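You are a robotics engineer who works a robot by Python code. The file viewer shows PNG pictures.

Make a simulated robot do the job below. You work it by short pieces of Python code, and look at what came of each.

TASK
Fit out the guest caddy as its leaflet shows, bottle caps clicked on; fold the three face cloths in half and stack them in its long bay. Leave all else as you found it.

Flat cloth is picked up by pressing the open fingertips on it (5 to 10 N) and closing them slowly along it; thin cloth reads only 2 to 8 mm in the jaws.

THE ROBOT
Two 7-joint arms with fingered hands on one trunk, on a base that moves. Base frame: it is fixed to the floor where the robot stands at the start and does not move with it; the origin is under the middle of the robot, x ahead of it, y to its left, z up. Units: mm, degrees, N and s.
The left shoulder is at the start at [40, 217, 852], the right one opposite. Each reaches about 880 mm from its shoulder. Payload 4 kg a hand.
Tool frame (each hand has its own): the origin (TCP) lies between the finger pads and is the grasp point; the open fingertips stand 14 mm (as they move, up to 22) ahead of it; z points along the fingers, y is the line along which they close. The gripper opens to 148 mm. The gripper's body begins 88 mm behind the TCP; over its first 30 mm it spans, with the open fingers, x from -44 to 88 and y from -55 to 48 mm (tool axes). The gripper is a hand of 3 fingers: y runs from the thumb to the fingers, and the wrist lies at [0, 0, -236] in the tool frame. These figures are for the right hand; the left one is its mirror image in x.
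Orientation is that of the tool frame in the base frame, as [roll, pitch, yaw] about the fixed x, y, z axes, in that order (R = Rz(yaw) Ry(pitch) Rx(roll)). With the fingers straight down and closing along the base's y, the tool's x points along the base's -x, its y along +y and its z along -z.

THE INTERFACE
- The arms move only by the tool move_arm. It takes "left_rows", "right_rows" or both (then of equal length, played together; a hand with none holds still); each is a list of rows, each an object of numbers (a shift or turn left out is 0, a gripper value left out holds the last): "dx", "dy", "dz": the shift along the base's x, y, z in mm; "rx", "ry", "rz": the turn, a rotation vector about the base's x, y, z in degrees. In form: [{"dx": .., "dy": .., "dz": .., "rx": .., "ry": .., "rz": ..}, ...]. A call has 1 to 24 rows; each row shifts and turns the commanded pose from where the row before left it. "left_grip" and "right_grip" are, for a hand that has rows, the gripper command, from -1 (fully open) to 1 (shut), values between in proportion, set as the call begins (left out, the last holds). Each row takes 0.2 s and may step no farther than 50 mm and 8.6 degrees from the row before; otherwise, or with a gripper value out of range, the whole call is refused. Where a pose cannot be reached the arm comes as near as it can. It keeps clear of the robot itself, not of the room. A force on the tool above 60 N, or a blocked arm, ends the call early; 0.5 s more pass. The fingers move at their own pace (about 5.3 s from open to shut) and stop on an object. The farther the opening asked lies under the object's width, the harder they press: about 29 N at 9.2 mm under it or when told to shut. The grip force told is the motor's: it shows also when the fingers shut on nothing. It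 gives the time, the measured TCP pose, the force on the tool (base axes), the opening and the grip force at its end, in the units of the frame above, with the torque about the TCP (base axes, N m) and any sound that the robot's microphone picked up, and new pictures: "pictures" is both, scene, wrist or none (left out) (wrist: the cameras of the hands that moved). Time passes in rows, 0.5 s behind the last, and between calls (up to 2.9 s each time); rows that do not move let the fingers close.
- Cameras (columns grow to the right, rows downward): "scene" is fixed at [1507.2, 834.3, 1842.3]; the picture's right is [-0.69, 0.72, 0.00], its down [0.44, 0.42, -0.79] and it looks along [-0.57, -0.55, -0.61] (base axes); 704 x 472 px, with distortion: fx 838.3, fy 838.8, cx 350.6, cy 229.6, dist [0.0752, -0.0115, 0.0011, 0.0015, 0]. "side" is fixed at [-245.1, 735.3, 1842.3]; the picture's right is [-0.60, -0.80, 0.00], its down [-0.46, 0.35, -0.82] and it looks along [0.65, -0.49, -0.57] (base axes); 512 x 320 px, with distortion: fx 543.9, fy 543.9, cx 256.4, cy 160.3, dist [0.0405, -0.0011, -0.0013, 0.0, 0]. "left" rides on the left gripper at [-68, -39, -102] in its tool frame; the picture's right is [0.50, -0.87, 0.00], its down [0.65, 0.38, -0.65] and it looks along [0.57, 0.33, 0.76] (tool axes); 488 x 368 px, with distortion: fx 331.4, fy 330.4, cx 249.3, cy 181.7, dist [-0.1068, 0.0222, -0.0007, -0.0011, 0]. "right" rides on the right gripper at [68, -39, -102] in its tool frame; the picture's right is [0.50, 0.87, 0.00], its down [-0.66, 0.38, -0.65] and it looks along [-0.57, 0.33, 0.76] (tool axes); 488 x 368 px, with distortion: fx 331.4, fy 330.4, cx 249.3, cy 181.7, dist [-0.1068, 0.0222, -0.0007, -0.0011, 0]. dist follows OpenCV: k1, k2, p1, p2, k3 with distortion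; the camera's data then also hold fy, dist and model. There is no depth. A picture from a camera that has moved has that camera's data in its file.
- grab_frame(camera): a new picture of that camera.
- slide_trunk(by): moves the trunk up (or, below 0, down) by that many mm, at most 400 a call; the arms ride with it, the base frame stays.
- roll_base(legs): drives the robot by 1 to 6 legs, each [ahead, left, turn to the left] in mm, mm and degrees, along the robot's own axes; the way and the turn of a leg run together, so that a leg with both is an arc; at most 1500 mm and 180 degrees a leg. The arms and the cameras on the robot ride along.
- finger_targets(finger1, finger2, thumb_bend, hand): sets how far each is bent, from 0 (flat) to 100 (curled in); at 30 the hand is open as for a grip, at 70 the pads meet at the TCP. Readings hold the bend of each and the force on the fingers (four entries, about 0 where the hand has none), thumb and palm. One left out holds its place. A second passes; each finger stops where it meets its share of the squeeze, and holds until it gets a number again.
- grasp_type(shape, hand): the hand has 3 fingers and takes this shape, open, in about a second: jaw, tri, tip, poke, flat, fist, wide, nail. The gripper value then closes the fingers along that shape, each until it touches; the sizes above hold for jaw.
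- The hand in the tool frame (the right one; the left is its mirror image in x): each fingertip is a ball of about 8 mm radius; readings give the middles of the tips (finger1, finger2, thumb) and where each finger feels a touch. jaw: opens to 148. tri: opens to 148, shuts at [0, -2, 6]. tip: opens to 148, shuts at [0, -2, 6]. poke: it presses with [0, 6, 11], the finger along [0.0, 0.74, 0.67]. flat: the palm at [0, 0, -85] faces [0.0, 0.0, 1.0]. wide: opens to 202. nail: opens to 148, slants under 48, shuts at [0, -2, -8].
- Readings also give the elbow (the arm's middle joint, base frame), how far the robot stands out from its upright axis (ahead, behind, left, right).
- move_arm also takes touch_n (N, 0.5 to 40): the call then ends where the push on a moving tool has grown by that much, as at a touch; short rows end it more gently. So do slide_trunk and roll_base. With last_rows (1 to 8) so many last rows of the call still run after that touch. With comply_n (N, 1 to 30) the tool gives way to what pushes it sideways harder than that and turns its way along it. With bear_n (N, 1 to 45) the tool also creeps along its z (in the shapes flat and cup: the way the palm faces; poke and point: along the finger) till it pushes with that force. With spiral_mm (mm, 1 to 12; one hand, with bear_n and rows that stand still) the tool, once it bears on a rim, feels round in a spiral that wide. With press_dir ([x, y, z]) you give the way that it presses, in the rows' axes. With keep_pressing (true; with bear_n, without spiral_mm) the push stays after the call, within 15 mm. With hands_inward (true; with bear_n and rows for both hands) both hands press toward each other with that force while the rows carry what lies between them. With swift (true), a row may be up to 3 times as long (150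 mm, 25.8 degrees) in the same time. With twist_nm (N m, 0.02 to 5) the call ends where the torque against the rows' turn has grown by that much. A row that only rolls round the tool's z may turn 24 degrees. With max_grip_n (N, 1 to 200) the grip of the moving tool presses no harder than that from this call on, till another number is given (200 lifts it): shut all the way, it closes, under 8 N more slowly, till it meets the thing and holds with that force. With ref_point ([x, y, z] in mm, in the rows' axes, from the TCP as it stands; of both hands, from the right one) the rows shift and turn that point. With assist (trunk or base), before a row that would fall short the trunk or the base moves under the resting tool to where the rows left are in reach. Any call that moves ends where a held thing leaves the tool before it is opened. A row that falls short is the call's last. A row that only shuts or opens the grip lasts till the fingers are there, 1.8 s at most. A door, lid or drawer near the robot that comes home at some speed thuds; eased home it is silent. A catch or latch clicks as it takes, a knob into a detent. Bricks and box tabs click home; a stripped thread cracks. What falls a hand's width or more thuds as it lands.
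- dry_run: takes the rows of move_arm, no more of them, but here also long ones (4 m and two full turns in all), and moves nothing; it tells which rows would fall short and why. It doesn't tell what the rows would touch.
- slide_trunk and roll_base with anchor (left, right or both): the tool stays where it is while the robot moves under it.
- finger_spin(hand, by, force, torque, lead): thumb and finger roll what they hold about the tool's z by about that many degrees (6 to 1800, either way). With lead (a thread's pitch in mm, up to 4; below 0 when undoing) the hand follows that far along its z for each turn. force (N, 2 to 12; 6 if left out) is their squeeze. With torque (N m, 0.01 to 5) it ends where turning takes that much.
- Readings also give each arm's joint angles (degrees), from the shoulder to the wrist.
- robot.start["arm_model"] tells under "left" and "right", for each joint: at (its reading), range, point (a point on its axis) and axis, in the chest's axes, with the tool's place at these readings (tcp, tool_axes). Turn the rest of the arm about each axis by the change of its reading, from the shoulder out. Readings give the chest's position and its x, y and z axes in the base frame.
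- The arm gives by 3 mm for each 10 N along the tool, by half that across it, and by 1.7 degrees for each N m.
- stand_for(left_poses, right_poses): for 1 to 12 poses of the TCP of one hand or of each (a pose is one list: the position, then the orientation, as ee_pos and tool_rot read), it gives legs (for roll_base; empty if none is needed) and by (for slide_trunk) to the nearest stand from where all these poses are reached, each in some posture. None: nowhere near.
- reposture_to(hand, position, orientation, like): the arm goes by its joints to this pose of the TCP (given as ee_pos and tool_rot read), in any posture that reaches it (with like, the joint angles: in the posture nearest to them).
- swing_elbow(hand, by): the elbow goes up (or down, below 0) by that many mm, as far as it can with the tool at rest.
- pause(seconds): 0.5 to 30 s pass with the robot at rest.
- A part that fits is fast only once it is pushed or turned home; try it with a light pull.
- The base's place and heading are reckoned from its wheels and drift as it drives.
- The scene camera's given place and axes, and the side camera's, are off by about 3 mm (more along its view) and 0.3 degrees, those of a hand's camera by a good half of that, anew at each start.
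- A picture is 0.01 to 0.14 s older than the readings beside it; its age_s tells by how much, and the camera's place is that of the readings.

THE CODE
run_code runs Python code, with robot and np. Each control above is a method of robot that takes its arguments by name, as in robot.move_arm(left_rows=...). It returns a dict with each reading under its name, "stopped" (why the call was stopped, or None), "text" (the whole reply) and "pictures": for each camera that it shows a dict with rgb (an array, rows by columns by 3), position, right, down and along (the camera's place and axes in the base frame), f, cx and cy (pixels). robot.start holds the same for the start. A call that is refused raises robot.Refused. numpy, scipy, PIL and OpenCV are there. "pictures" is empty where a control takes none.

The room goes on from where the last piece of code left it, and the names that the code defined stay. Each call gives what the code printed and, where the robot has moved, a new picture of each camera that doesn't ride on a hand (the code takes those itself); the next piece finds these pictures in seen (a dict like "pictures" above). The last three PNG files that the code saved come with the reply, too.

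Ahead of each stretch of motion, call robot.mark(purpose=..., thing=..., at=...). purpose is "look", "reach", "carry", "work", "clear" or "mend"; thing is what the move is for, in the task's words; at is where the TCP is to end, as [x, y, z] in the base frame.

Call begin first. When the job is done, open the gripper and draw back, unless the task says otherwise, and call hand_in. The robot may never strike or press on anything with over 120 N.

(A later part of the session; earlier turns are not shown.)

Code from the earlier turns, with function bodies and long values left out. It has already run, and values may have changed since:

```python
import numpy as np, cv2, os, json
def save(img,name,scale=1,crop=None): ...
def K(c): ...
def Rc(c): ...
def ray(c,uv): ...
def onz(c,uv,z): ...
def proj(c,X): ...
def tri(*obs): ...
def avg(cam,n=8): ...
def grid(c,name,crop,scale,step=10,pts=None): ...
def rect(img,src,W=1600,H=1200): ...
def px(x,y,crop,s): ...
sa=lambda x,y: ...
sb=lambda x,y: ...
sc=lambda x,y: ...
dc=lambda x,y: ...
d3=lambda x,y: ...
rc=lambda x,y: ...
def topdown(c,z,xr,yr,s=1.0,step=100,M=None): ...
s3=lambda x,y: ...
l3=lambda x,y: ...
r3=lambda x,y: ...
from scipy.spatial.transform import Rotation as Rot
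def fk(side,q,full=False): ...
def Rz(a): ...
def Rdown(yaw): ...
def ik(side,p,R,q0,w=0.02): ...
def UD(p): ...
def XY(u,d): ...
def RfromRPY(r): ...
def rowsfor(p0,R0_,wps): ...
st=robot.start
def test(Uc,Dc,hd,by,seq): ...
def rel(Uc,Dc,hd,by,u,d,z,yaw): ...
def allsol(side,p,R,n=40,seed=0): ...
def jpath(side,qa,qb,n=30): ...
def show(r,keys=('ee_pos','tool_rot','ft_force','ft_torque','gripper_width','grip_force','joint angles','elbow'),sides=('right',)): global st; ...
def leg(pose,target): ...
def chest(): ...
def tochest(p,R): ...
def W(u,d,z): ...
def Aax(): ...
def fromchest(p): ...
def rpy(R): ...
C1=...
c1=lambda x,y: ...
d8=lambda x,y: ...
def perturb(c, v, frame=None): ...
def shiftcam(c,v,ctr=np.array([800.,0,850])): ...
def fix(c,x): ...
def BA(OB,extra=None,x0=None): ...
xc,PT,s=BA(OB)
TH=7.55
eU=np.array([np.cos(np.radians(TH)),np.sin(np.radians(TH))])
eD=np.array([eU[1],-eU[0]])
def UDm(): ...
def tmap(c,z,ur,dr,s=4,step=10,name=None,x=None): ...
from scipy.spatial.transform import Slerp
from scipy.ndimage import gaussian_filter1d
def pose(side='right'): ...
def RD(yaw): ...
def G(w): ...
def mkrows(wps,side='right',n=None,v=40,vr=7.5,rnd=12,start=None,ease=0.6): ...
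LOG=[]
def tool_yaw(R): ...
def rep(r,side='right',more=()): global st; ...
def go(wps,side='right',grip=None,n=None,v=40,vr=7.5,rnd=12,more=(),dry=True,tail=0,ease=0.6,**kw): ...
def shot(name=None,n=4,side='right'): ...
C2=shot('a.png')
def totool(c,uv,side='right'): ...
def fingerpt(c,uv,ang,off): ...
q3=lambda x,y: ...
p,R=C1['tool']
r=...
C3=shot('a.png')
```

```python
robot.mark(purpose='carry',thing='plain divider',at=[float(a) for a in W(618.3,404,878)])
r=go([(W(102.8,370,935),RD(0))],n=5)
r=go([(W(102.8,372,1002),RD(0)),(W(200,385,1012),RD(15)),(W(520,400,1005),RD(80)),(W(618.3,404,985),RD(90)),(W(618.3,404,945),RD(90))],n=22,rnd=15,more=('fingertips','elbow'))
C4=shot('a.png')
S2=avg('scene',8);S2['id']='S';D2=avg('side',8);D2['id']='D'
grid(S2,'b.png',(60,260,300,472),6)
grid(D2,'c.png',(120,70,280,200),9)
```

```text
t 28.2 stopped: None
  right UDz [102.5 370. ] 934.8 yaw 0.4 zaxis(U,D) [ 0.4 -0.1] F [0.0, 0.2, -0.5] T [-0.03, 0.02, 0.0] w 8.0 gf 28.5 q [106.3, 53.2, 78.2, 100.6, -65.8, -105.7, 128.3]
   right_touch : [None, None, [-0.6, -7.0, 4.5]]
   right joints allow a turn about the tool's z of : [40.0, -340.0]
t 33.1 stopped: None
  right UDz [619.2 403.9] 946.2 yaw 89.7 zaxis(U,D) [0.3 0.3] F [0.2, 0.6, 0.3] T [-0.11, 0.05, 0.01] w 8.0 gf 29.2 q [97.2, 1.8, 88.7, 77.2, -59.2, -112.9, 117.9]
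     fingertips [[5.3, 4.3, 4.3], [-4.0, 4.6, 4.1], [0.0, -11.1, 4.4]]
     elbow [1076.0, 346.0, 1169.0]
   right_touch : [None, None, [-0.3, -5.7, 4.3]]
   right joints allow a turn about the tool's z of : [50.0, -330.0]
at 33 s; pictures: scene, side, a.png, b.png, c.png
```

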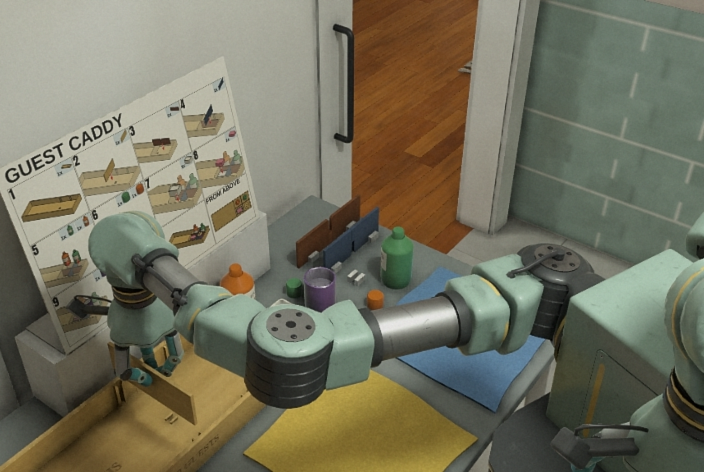

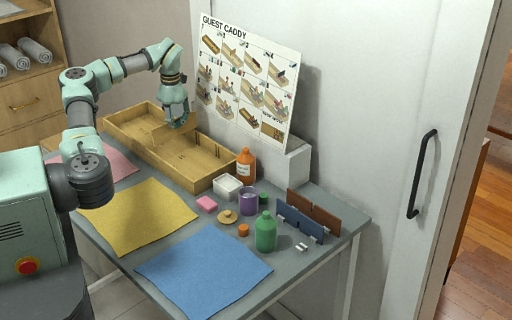

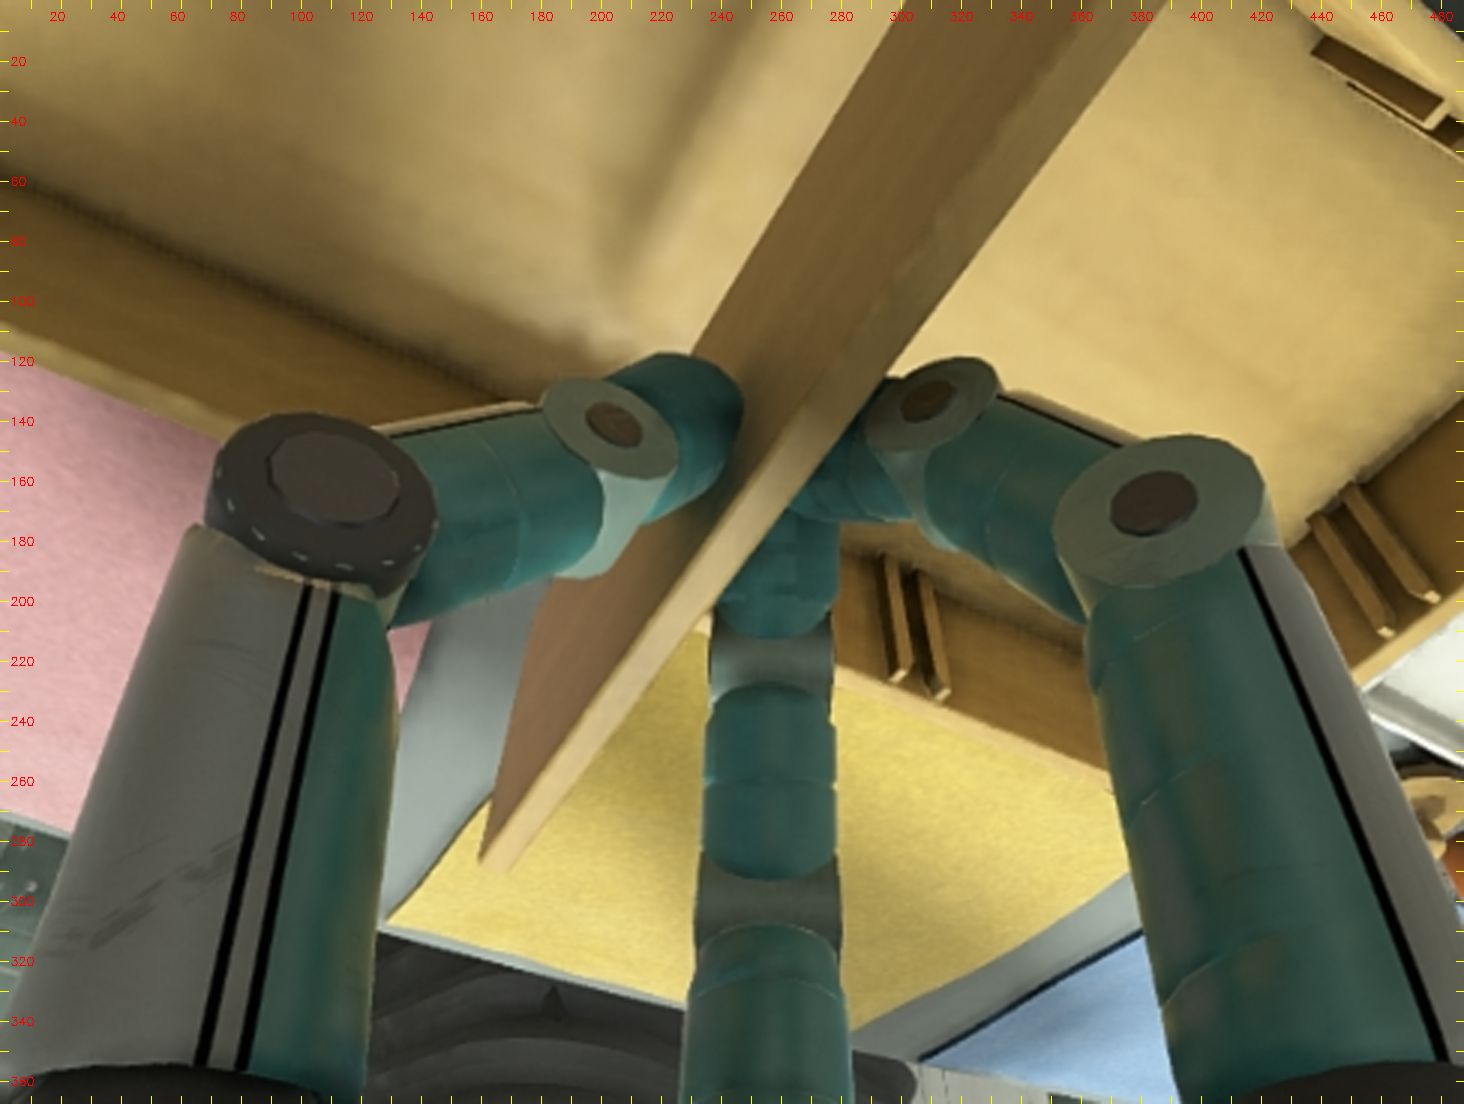

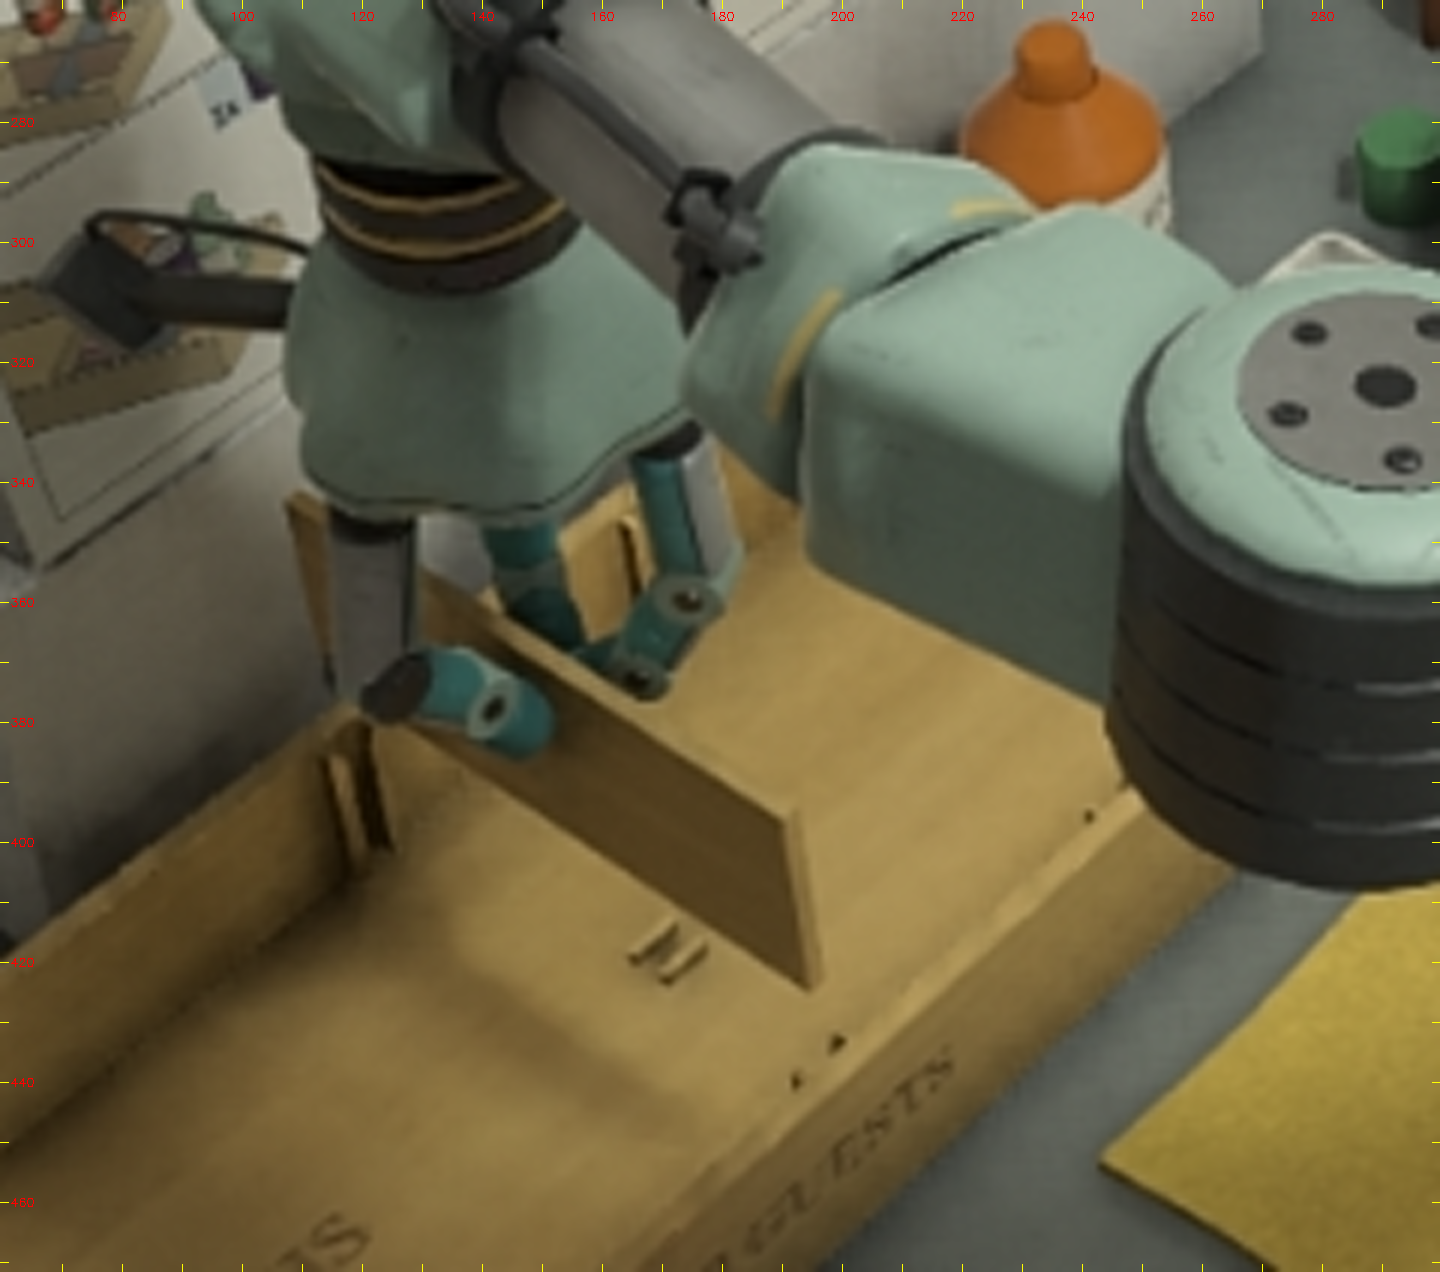

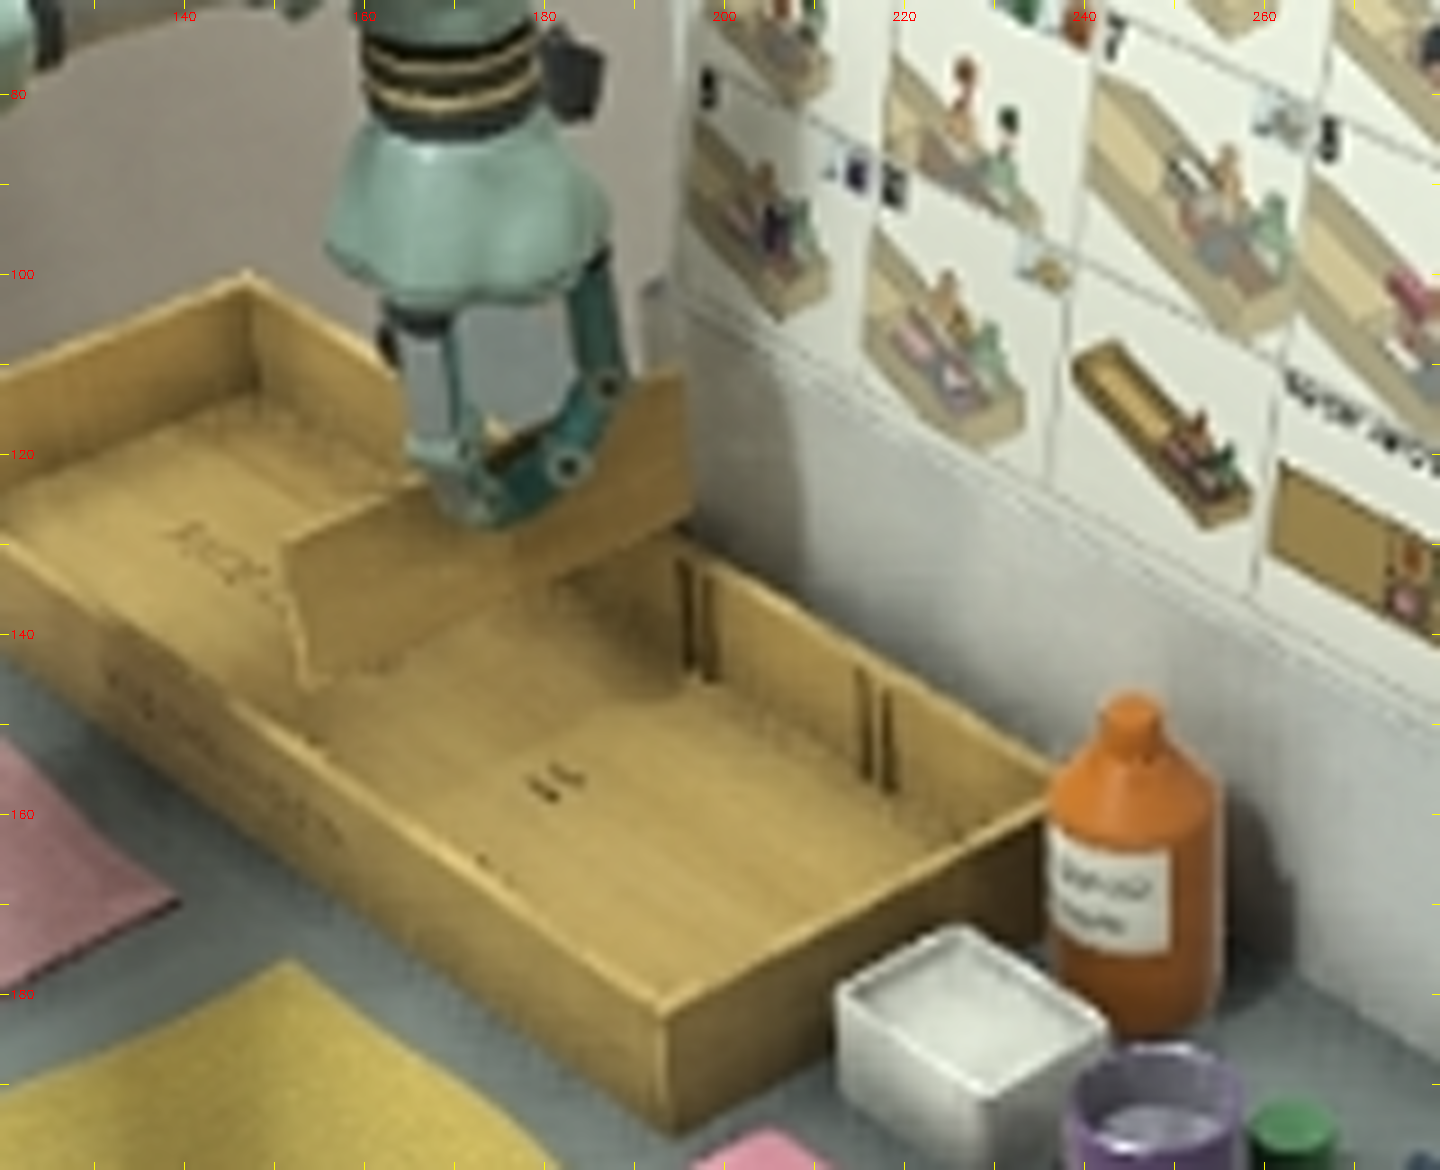

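```python
tmap(C4,873.5,(400,680),(290,510),5.5,10,'a.png')
c4=lambda x,y:(C4,px(x,y,(0,0),3)); s6=lambda x,y:(S2,px(x,y,(60,260),6)); d9=lambda x,y:(D2,px(x,y,(120,70),9))
def T3(*obs):
    X,e=tri(*[(fix(c,xc),uv) for c,uv in obs]); return UD(X),X[2],e
print('front top',T3(c4(494,867),s6(791,817),d9(285,546)))
print('front bot',T3(s6(816,986),d9(307,694)))
print('back top',T3(s6(294,497),d9(681,371)))
grid(C4,'b.png',(260,160,488,290),7)
grid(C4,'c.png',(400,0,488,70),12)
```

```text
front top (array([621. , 317.1]), np.float64(956.2), [0.6, 0.7, 0.5])
front bot (array([620.9, 318.5]), np.float64(895.2), [0.9, 0.9])
back top (array([621.1, 488.9]), np.float64(956.3), [0.1, 0.1])
at 33 s; pictures: a.png, b.png, c.png
```

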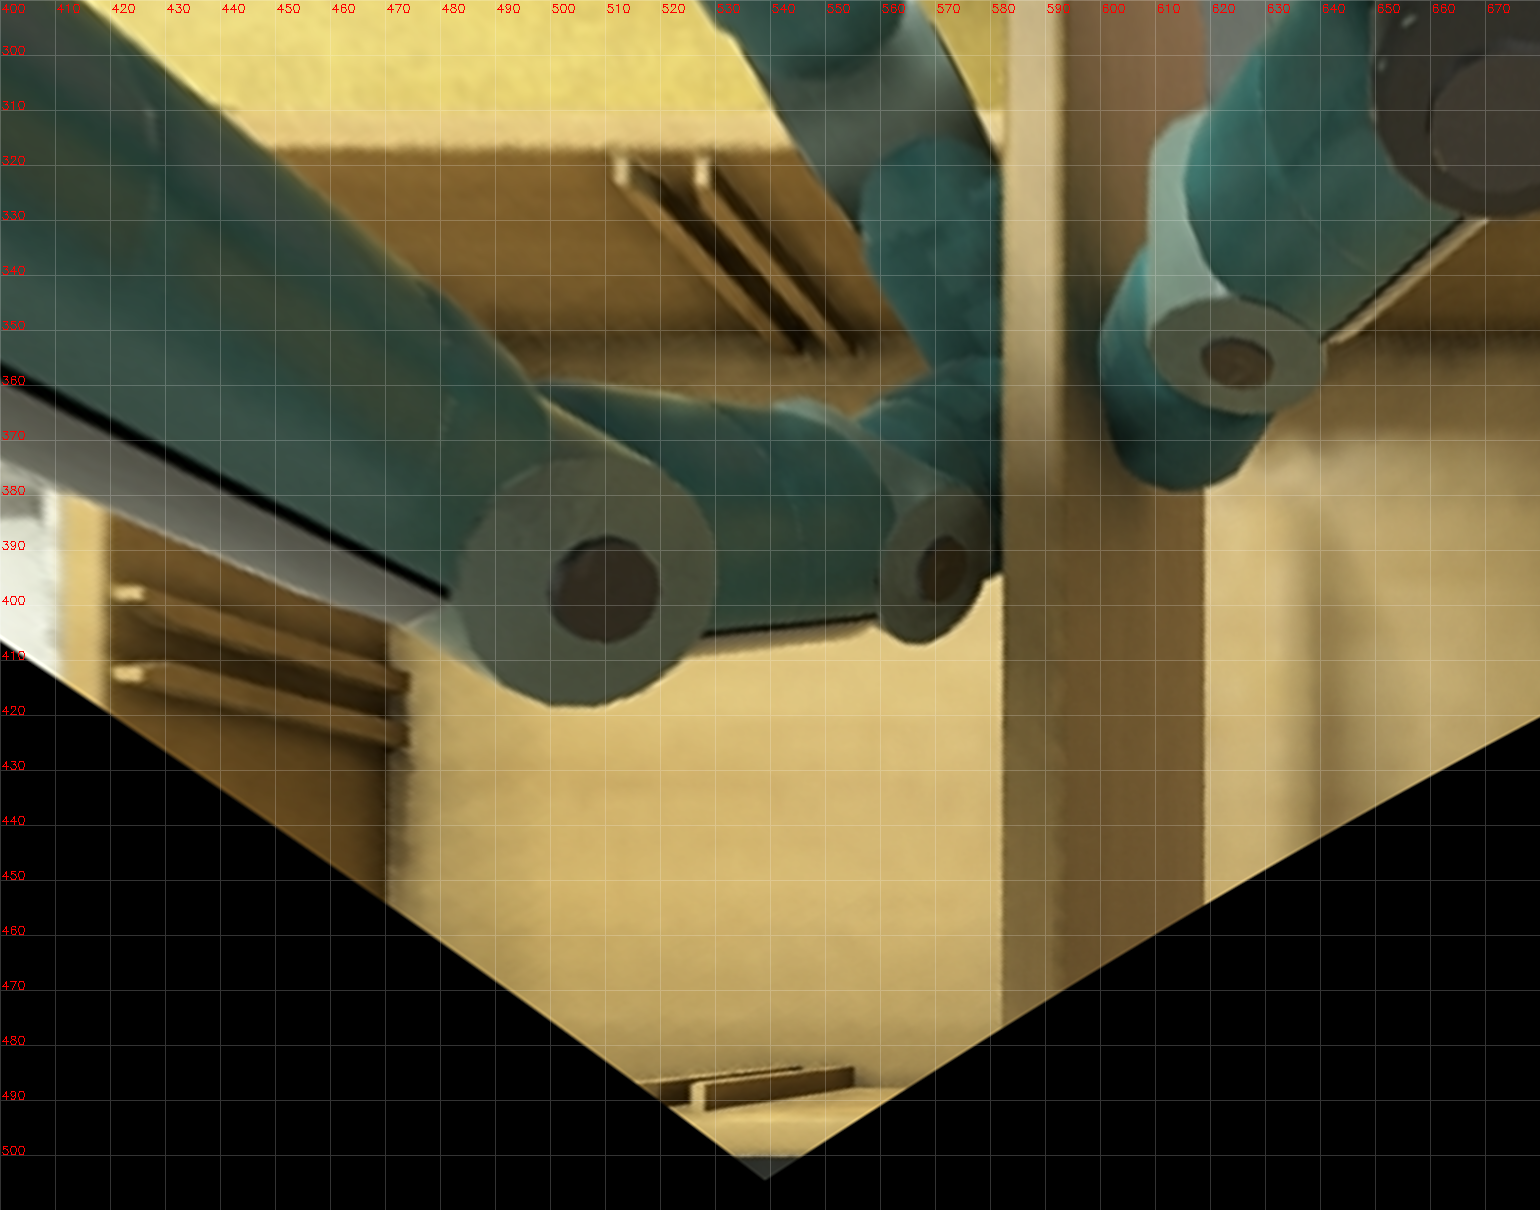

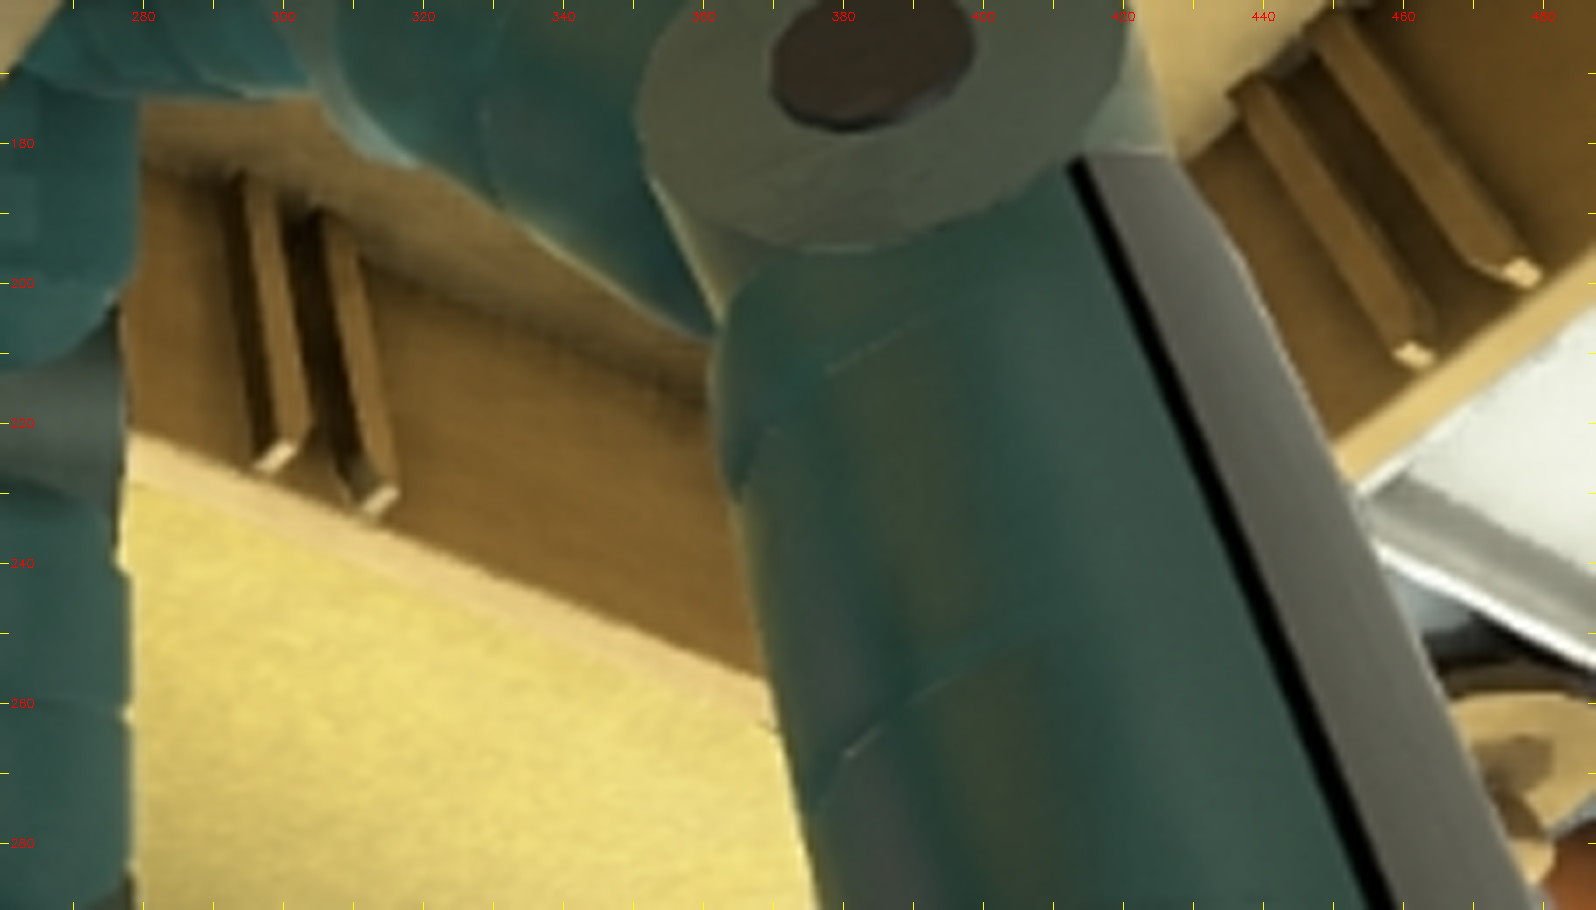

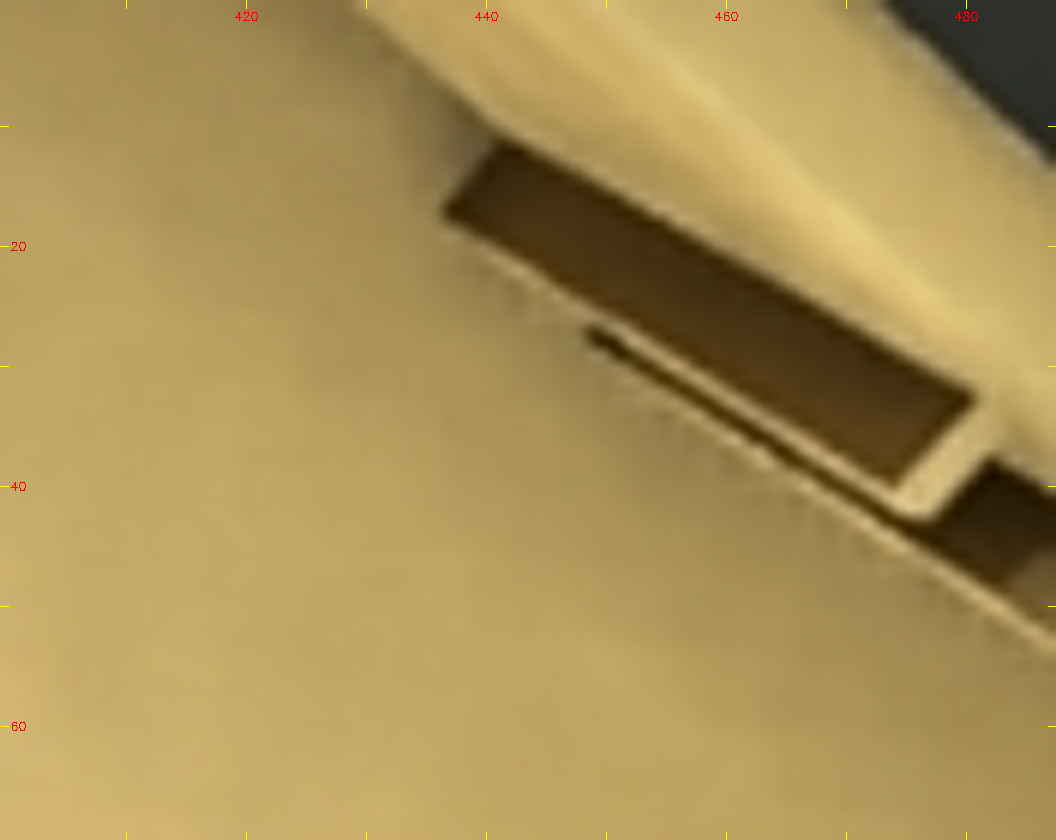

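```python
robot.mark(purpose='work',thing='plain divider',at=[float(a) for a in W(619.5,404.6,877)])
rows=[dict(dx=float(.4*eU[0]+.7*eD[0]),dy=float(.4*eU[1]+.7*eD[1]),dz=-5.)]+[dict(dz=-5.)]*12+[dict(dz=-2.5)]*4
r=rep(robot.move_arm(right_rows=rows,touch_n=6),more=('fingertips',))
C5=shot('a.png')
S2=avg('scene',6);S2['id']='S'
grid(S2,'b.png',(60,300,300,472),6)
```

```text
t 37.4 stopped: stopped in row 17 (right hand): the force on the tool changed by as much as was asked; the commanded pose now lies on the row's line, as far along as the tool got
  right UDz [619.9 404.6] 874.9 yaw 89.7 zaxis(U,D) [0.3 0.3] F [-0.1, 0.2, 2.0] T [-0.07, 0.04, 0.01] w 8.0 gf 28.8 q [89.4, 1.8, 90.5, 77.9, -54.2, -108.3, 115.1]
     fingertips [[5.2, 4.4, 2.8], [-4.0, 4.6, 4.1], [0.0, -11.1, 4.4]]
   right_touch : [None, None, [1.1, -6.2, 4.4]]
   right joints allow a turn about the tool's z of : [60.0, -330.0]
   stopped in row 17 (right hand) : the force on the tool changed by as much as was asked; the commanded pose now lies on the row's line, as far along as the tool got
at 37 s; pictures: scene, side, a.png, b.png
```

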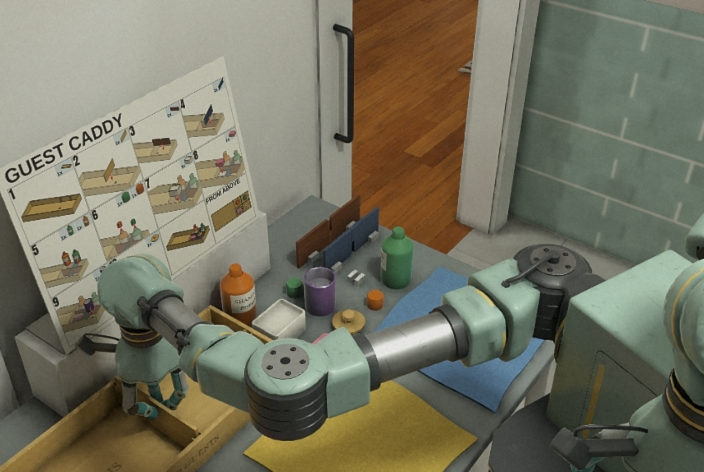

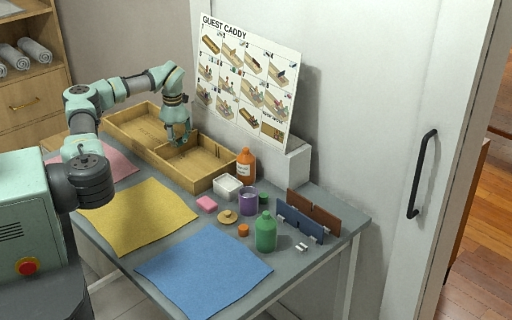

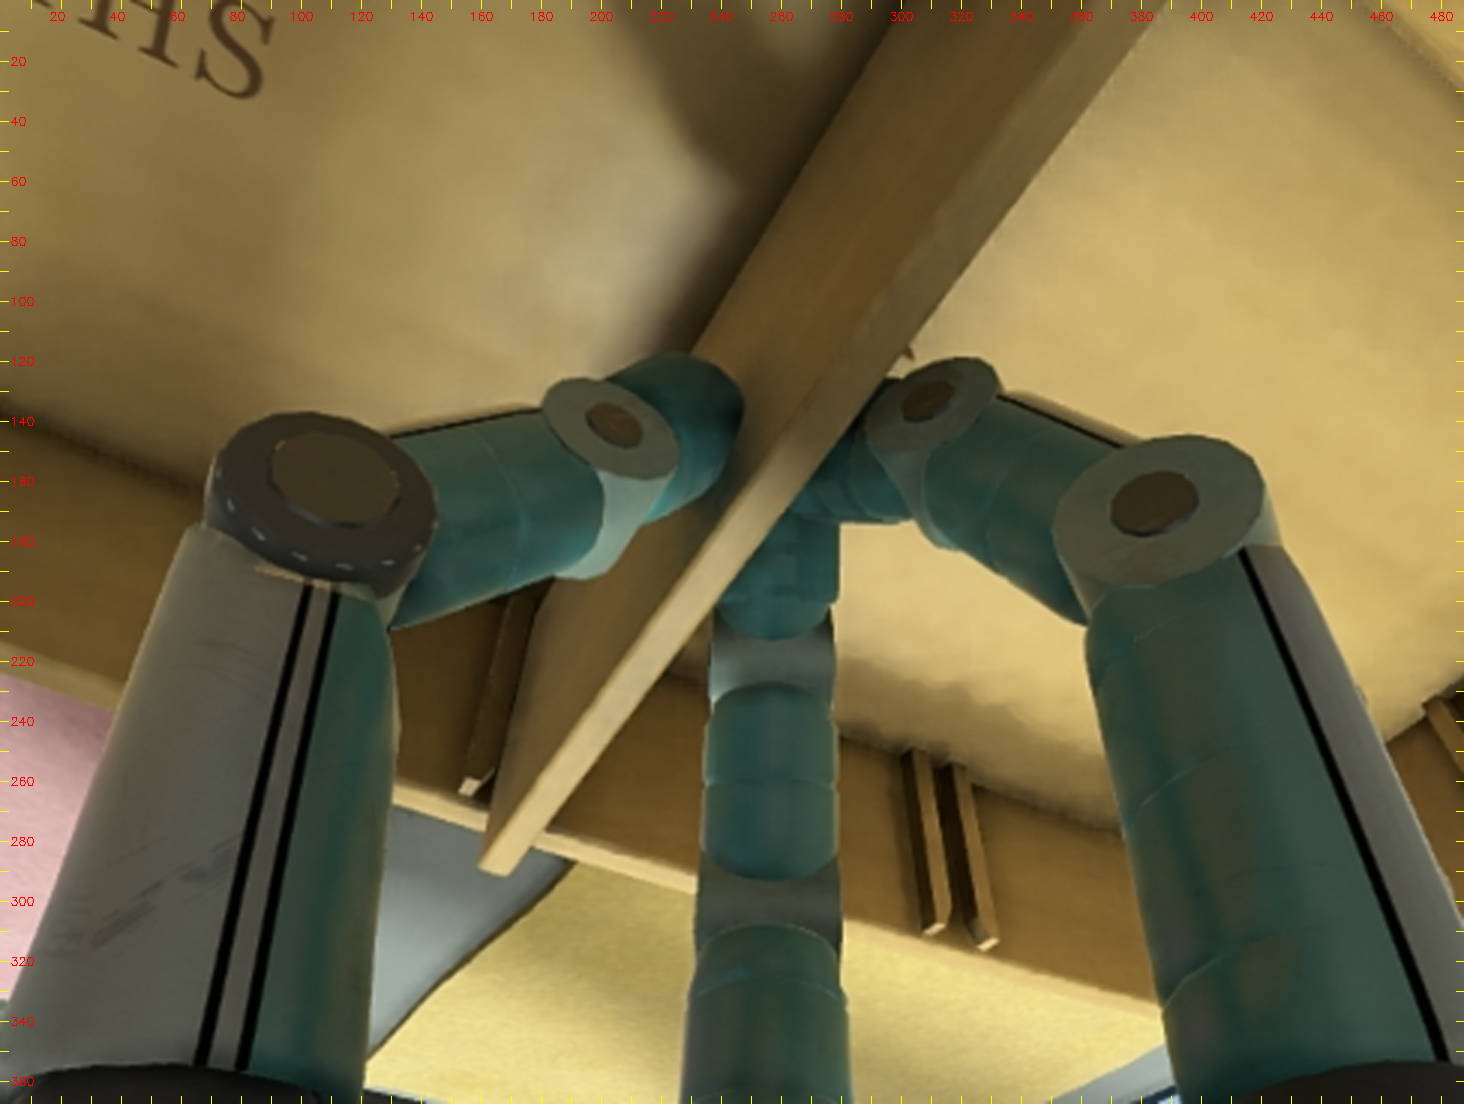

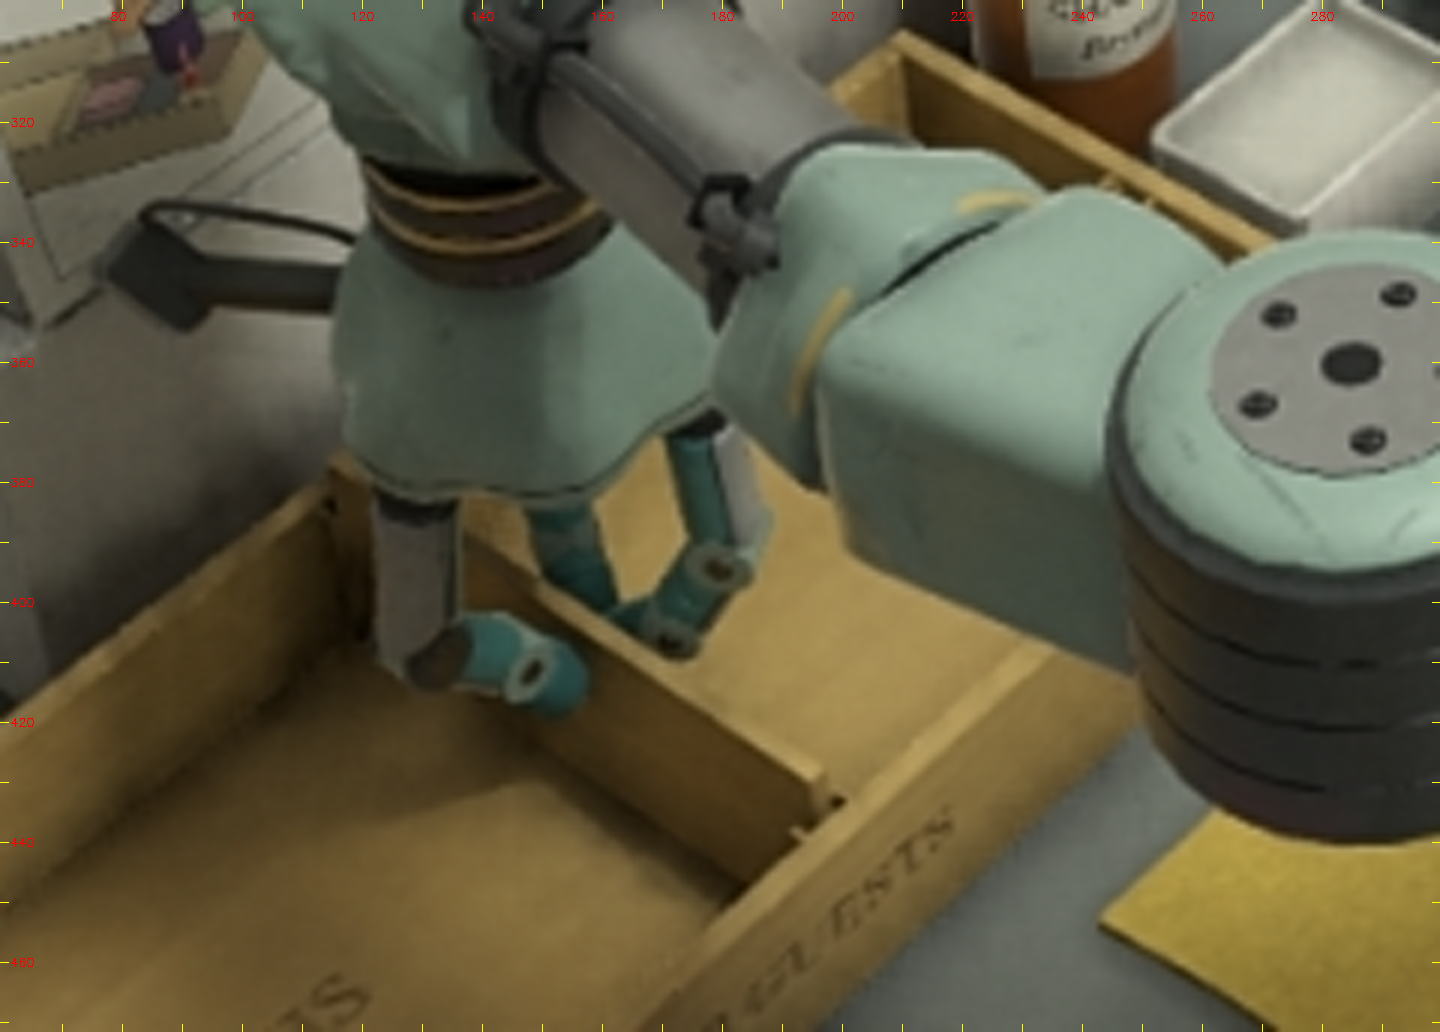

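```python
def F3(p): return [round(float(a),1) for a in p]
robot.mark(purpose='clear',thing='plain divider',at=F3(W(620,404,960)))
rep(robot.move_arm(right_rows=[{'dz':0}],right_grip=G(36)))
robot.mark(purpose='reach',thing='brown divider',at=F3(W(124,486.5,871)))
r=go([(W(619.9,404.6,930),RD(90)),(W(560,405,990),RD(100)),(W(260,420,995),RD(160)),(W(124,486.5,965),RD(180)),(W(124,486.5,908),RD(180))],n=24,rnd=14,more=('elbow',))
C6=shot('a.png')
tmap(C6,880.7,(-10,210),(400,530),6,10,'b.png');
```

```text
t 38.8 stopped: None
  right UDz [620.  404.5] 874.2 yaw 89.7 zaxis(U,D) [0.3 0.2] F [-0.1, 0.6, 0.6] T [-0.1, -0.02, 0.01] w 36.4 gf 0.0 q [89.3, 1.7, 90.5, 78.0, -54.2, -108.3, 115.1]
   left_mean force : [-0.44, 0.6, 0.02]
   right_mean force : [-0.1, 0.28, 1.28]
   right joints allow a turn about the tool's z of : [60.0, -330.0]
t 44.2 stopped: None
  right UDz [122.8 486.7] 908.2 yaw -179.8 zaxis(U,D) [-0.3  0. ] F [0.1, 0.5, 0.7] T [-0.08, 0.03, 0.01] w 36.4 gf 0.0 q [77.3, 58.8, 85.3, 72.2, -32.8, -128.4, -14.0]
     elbow [817.0, 111.0, 1091.0]
   right joints allow a turn about the tool's z of : [200.0, -190.0]
at 44 s; pictures: scene, side, a.png, b.png
```

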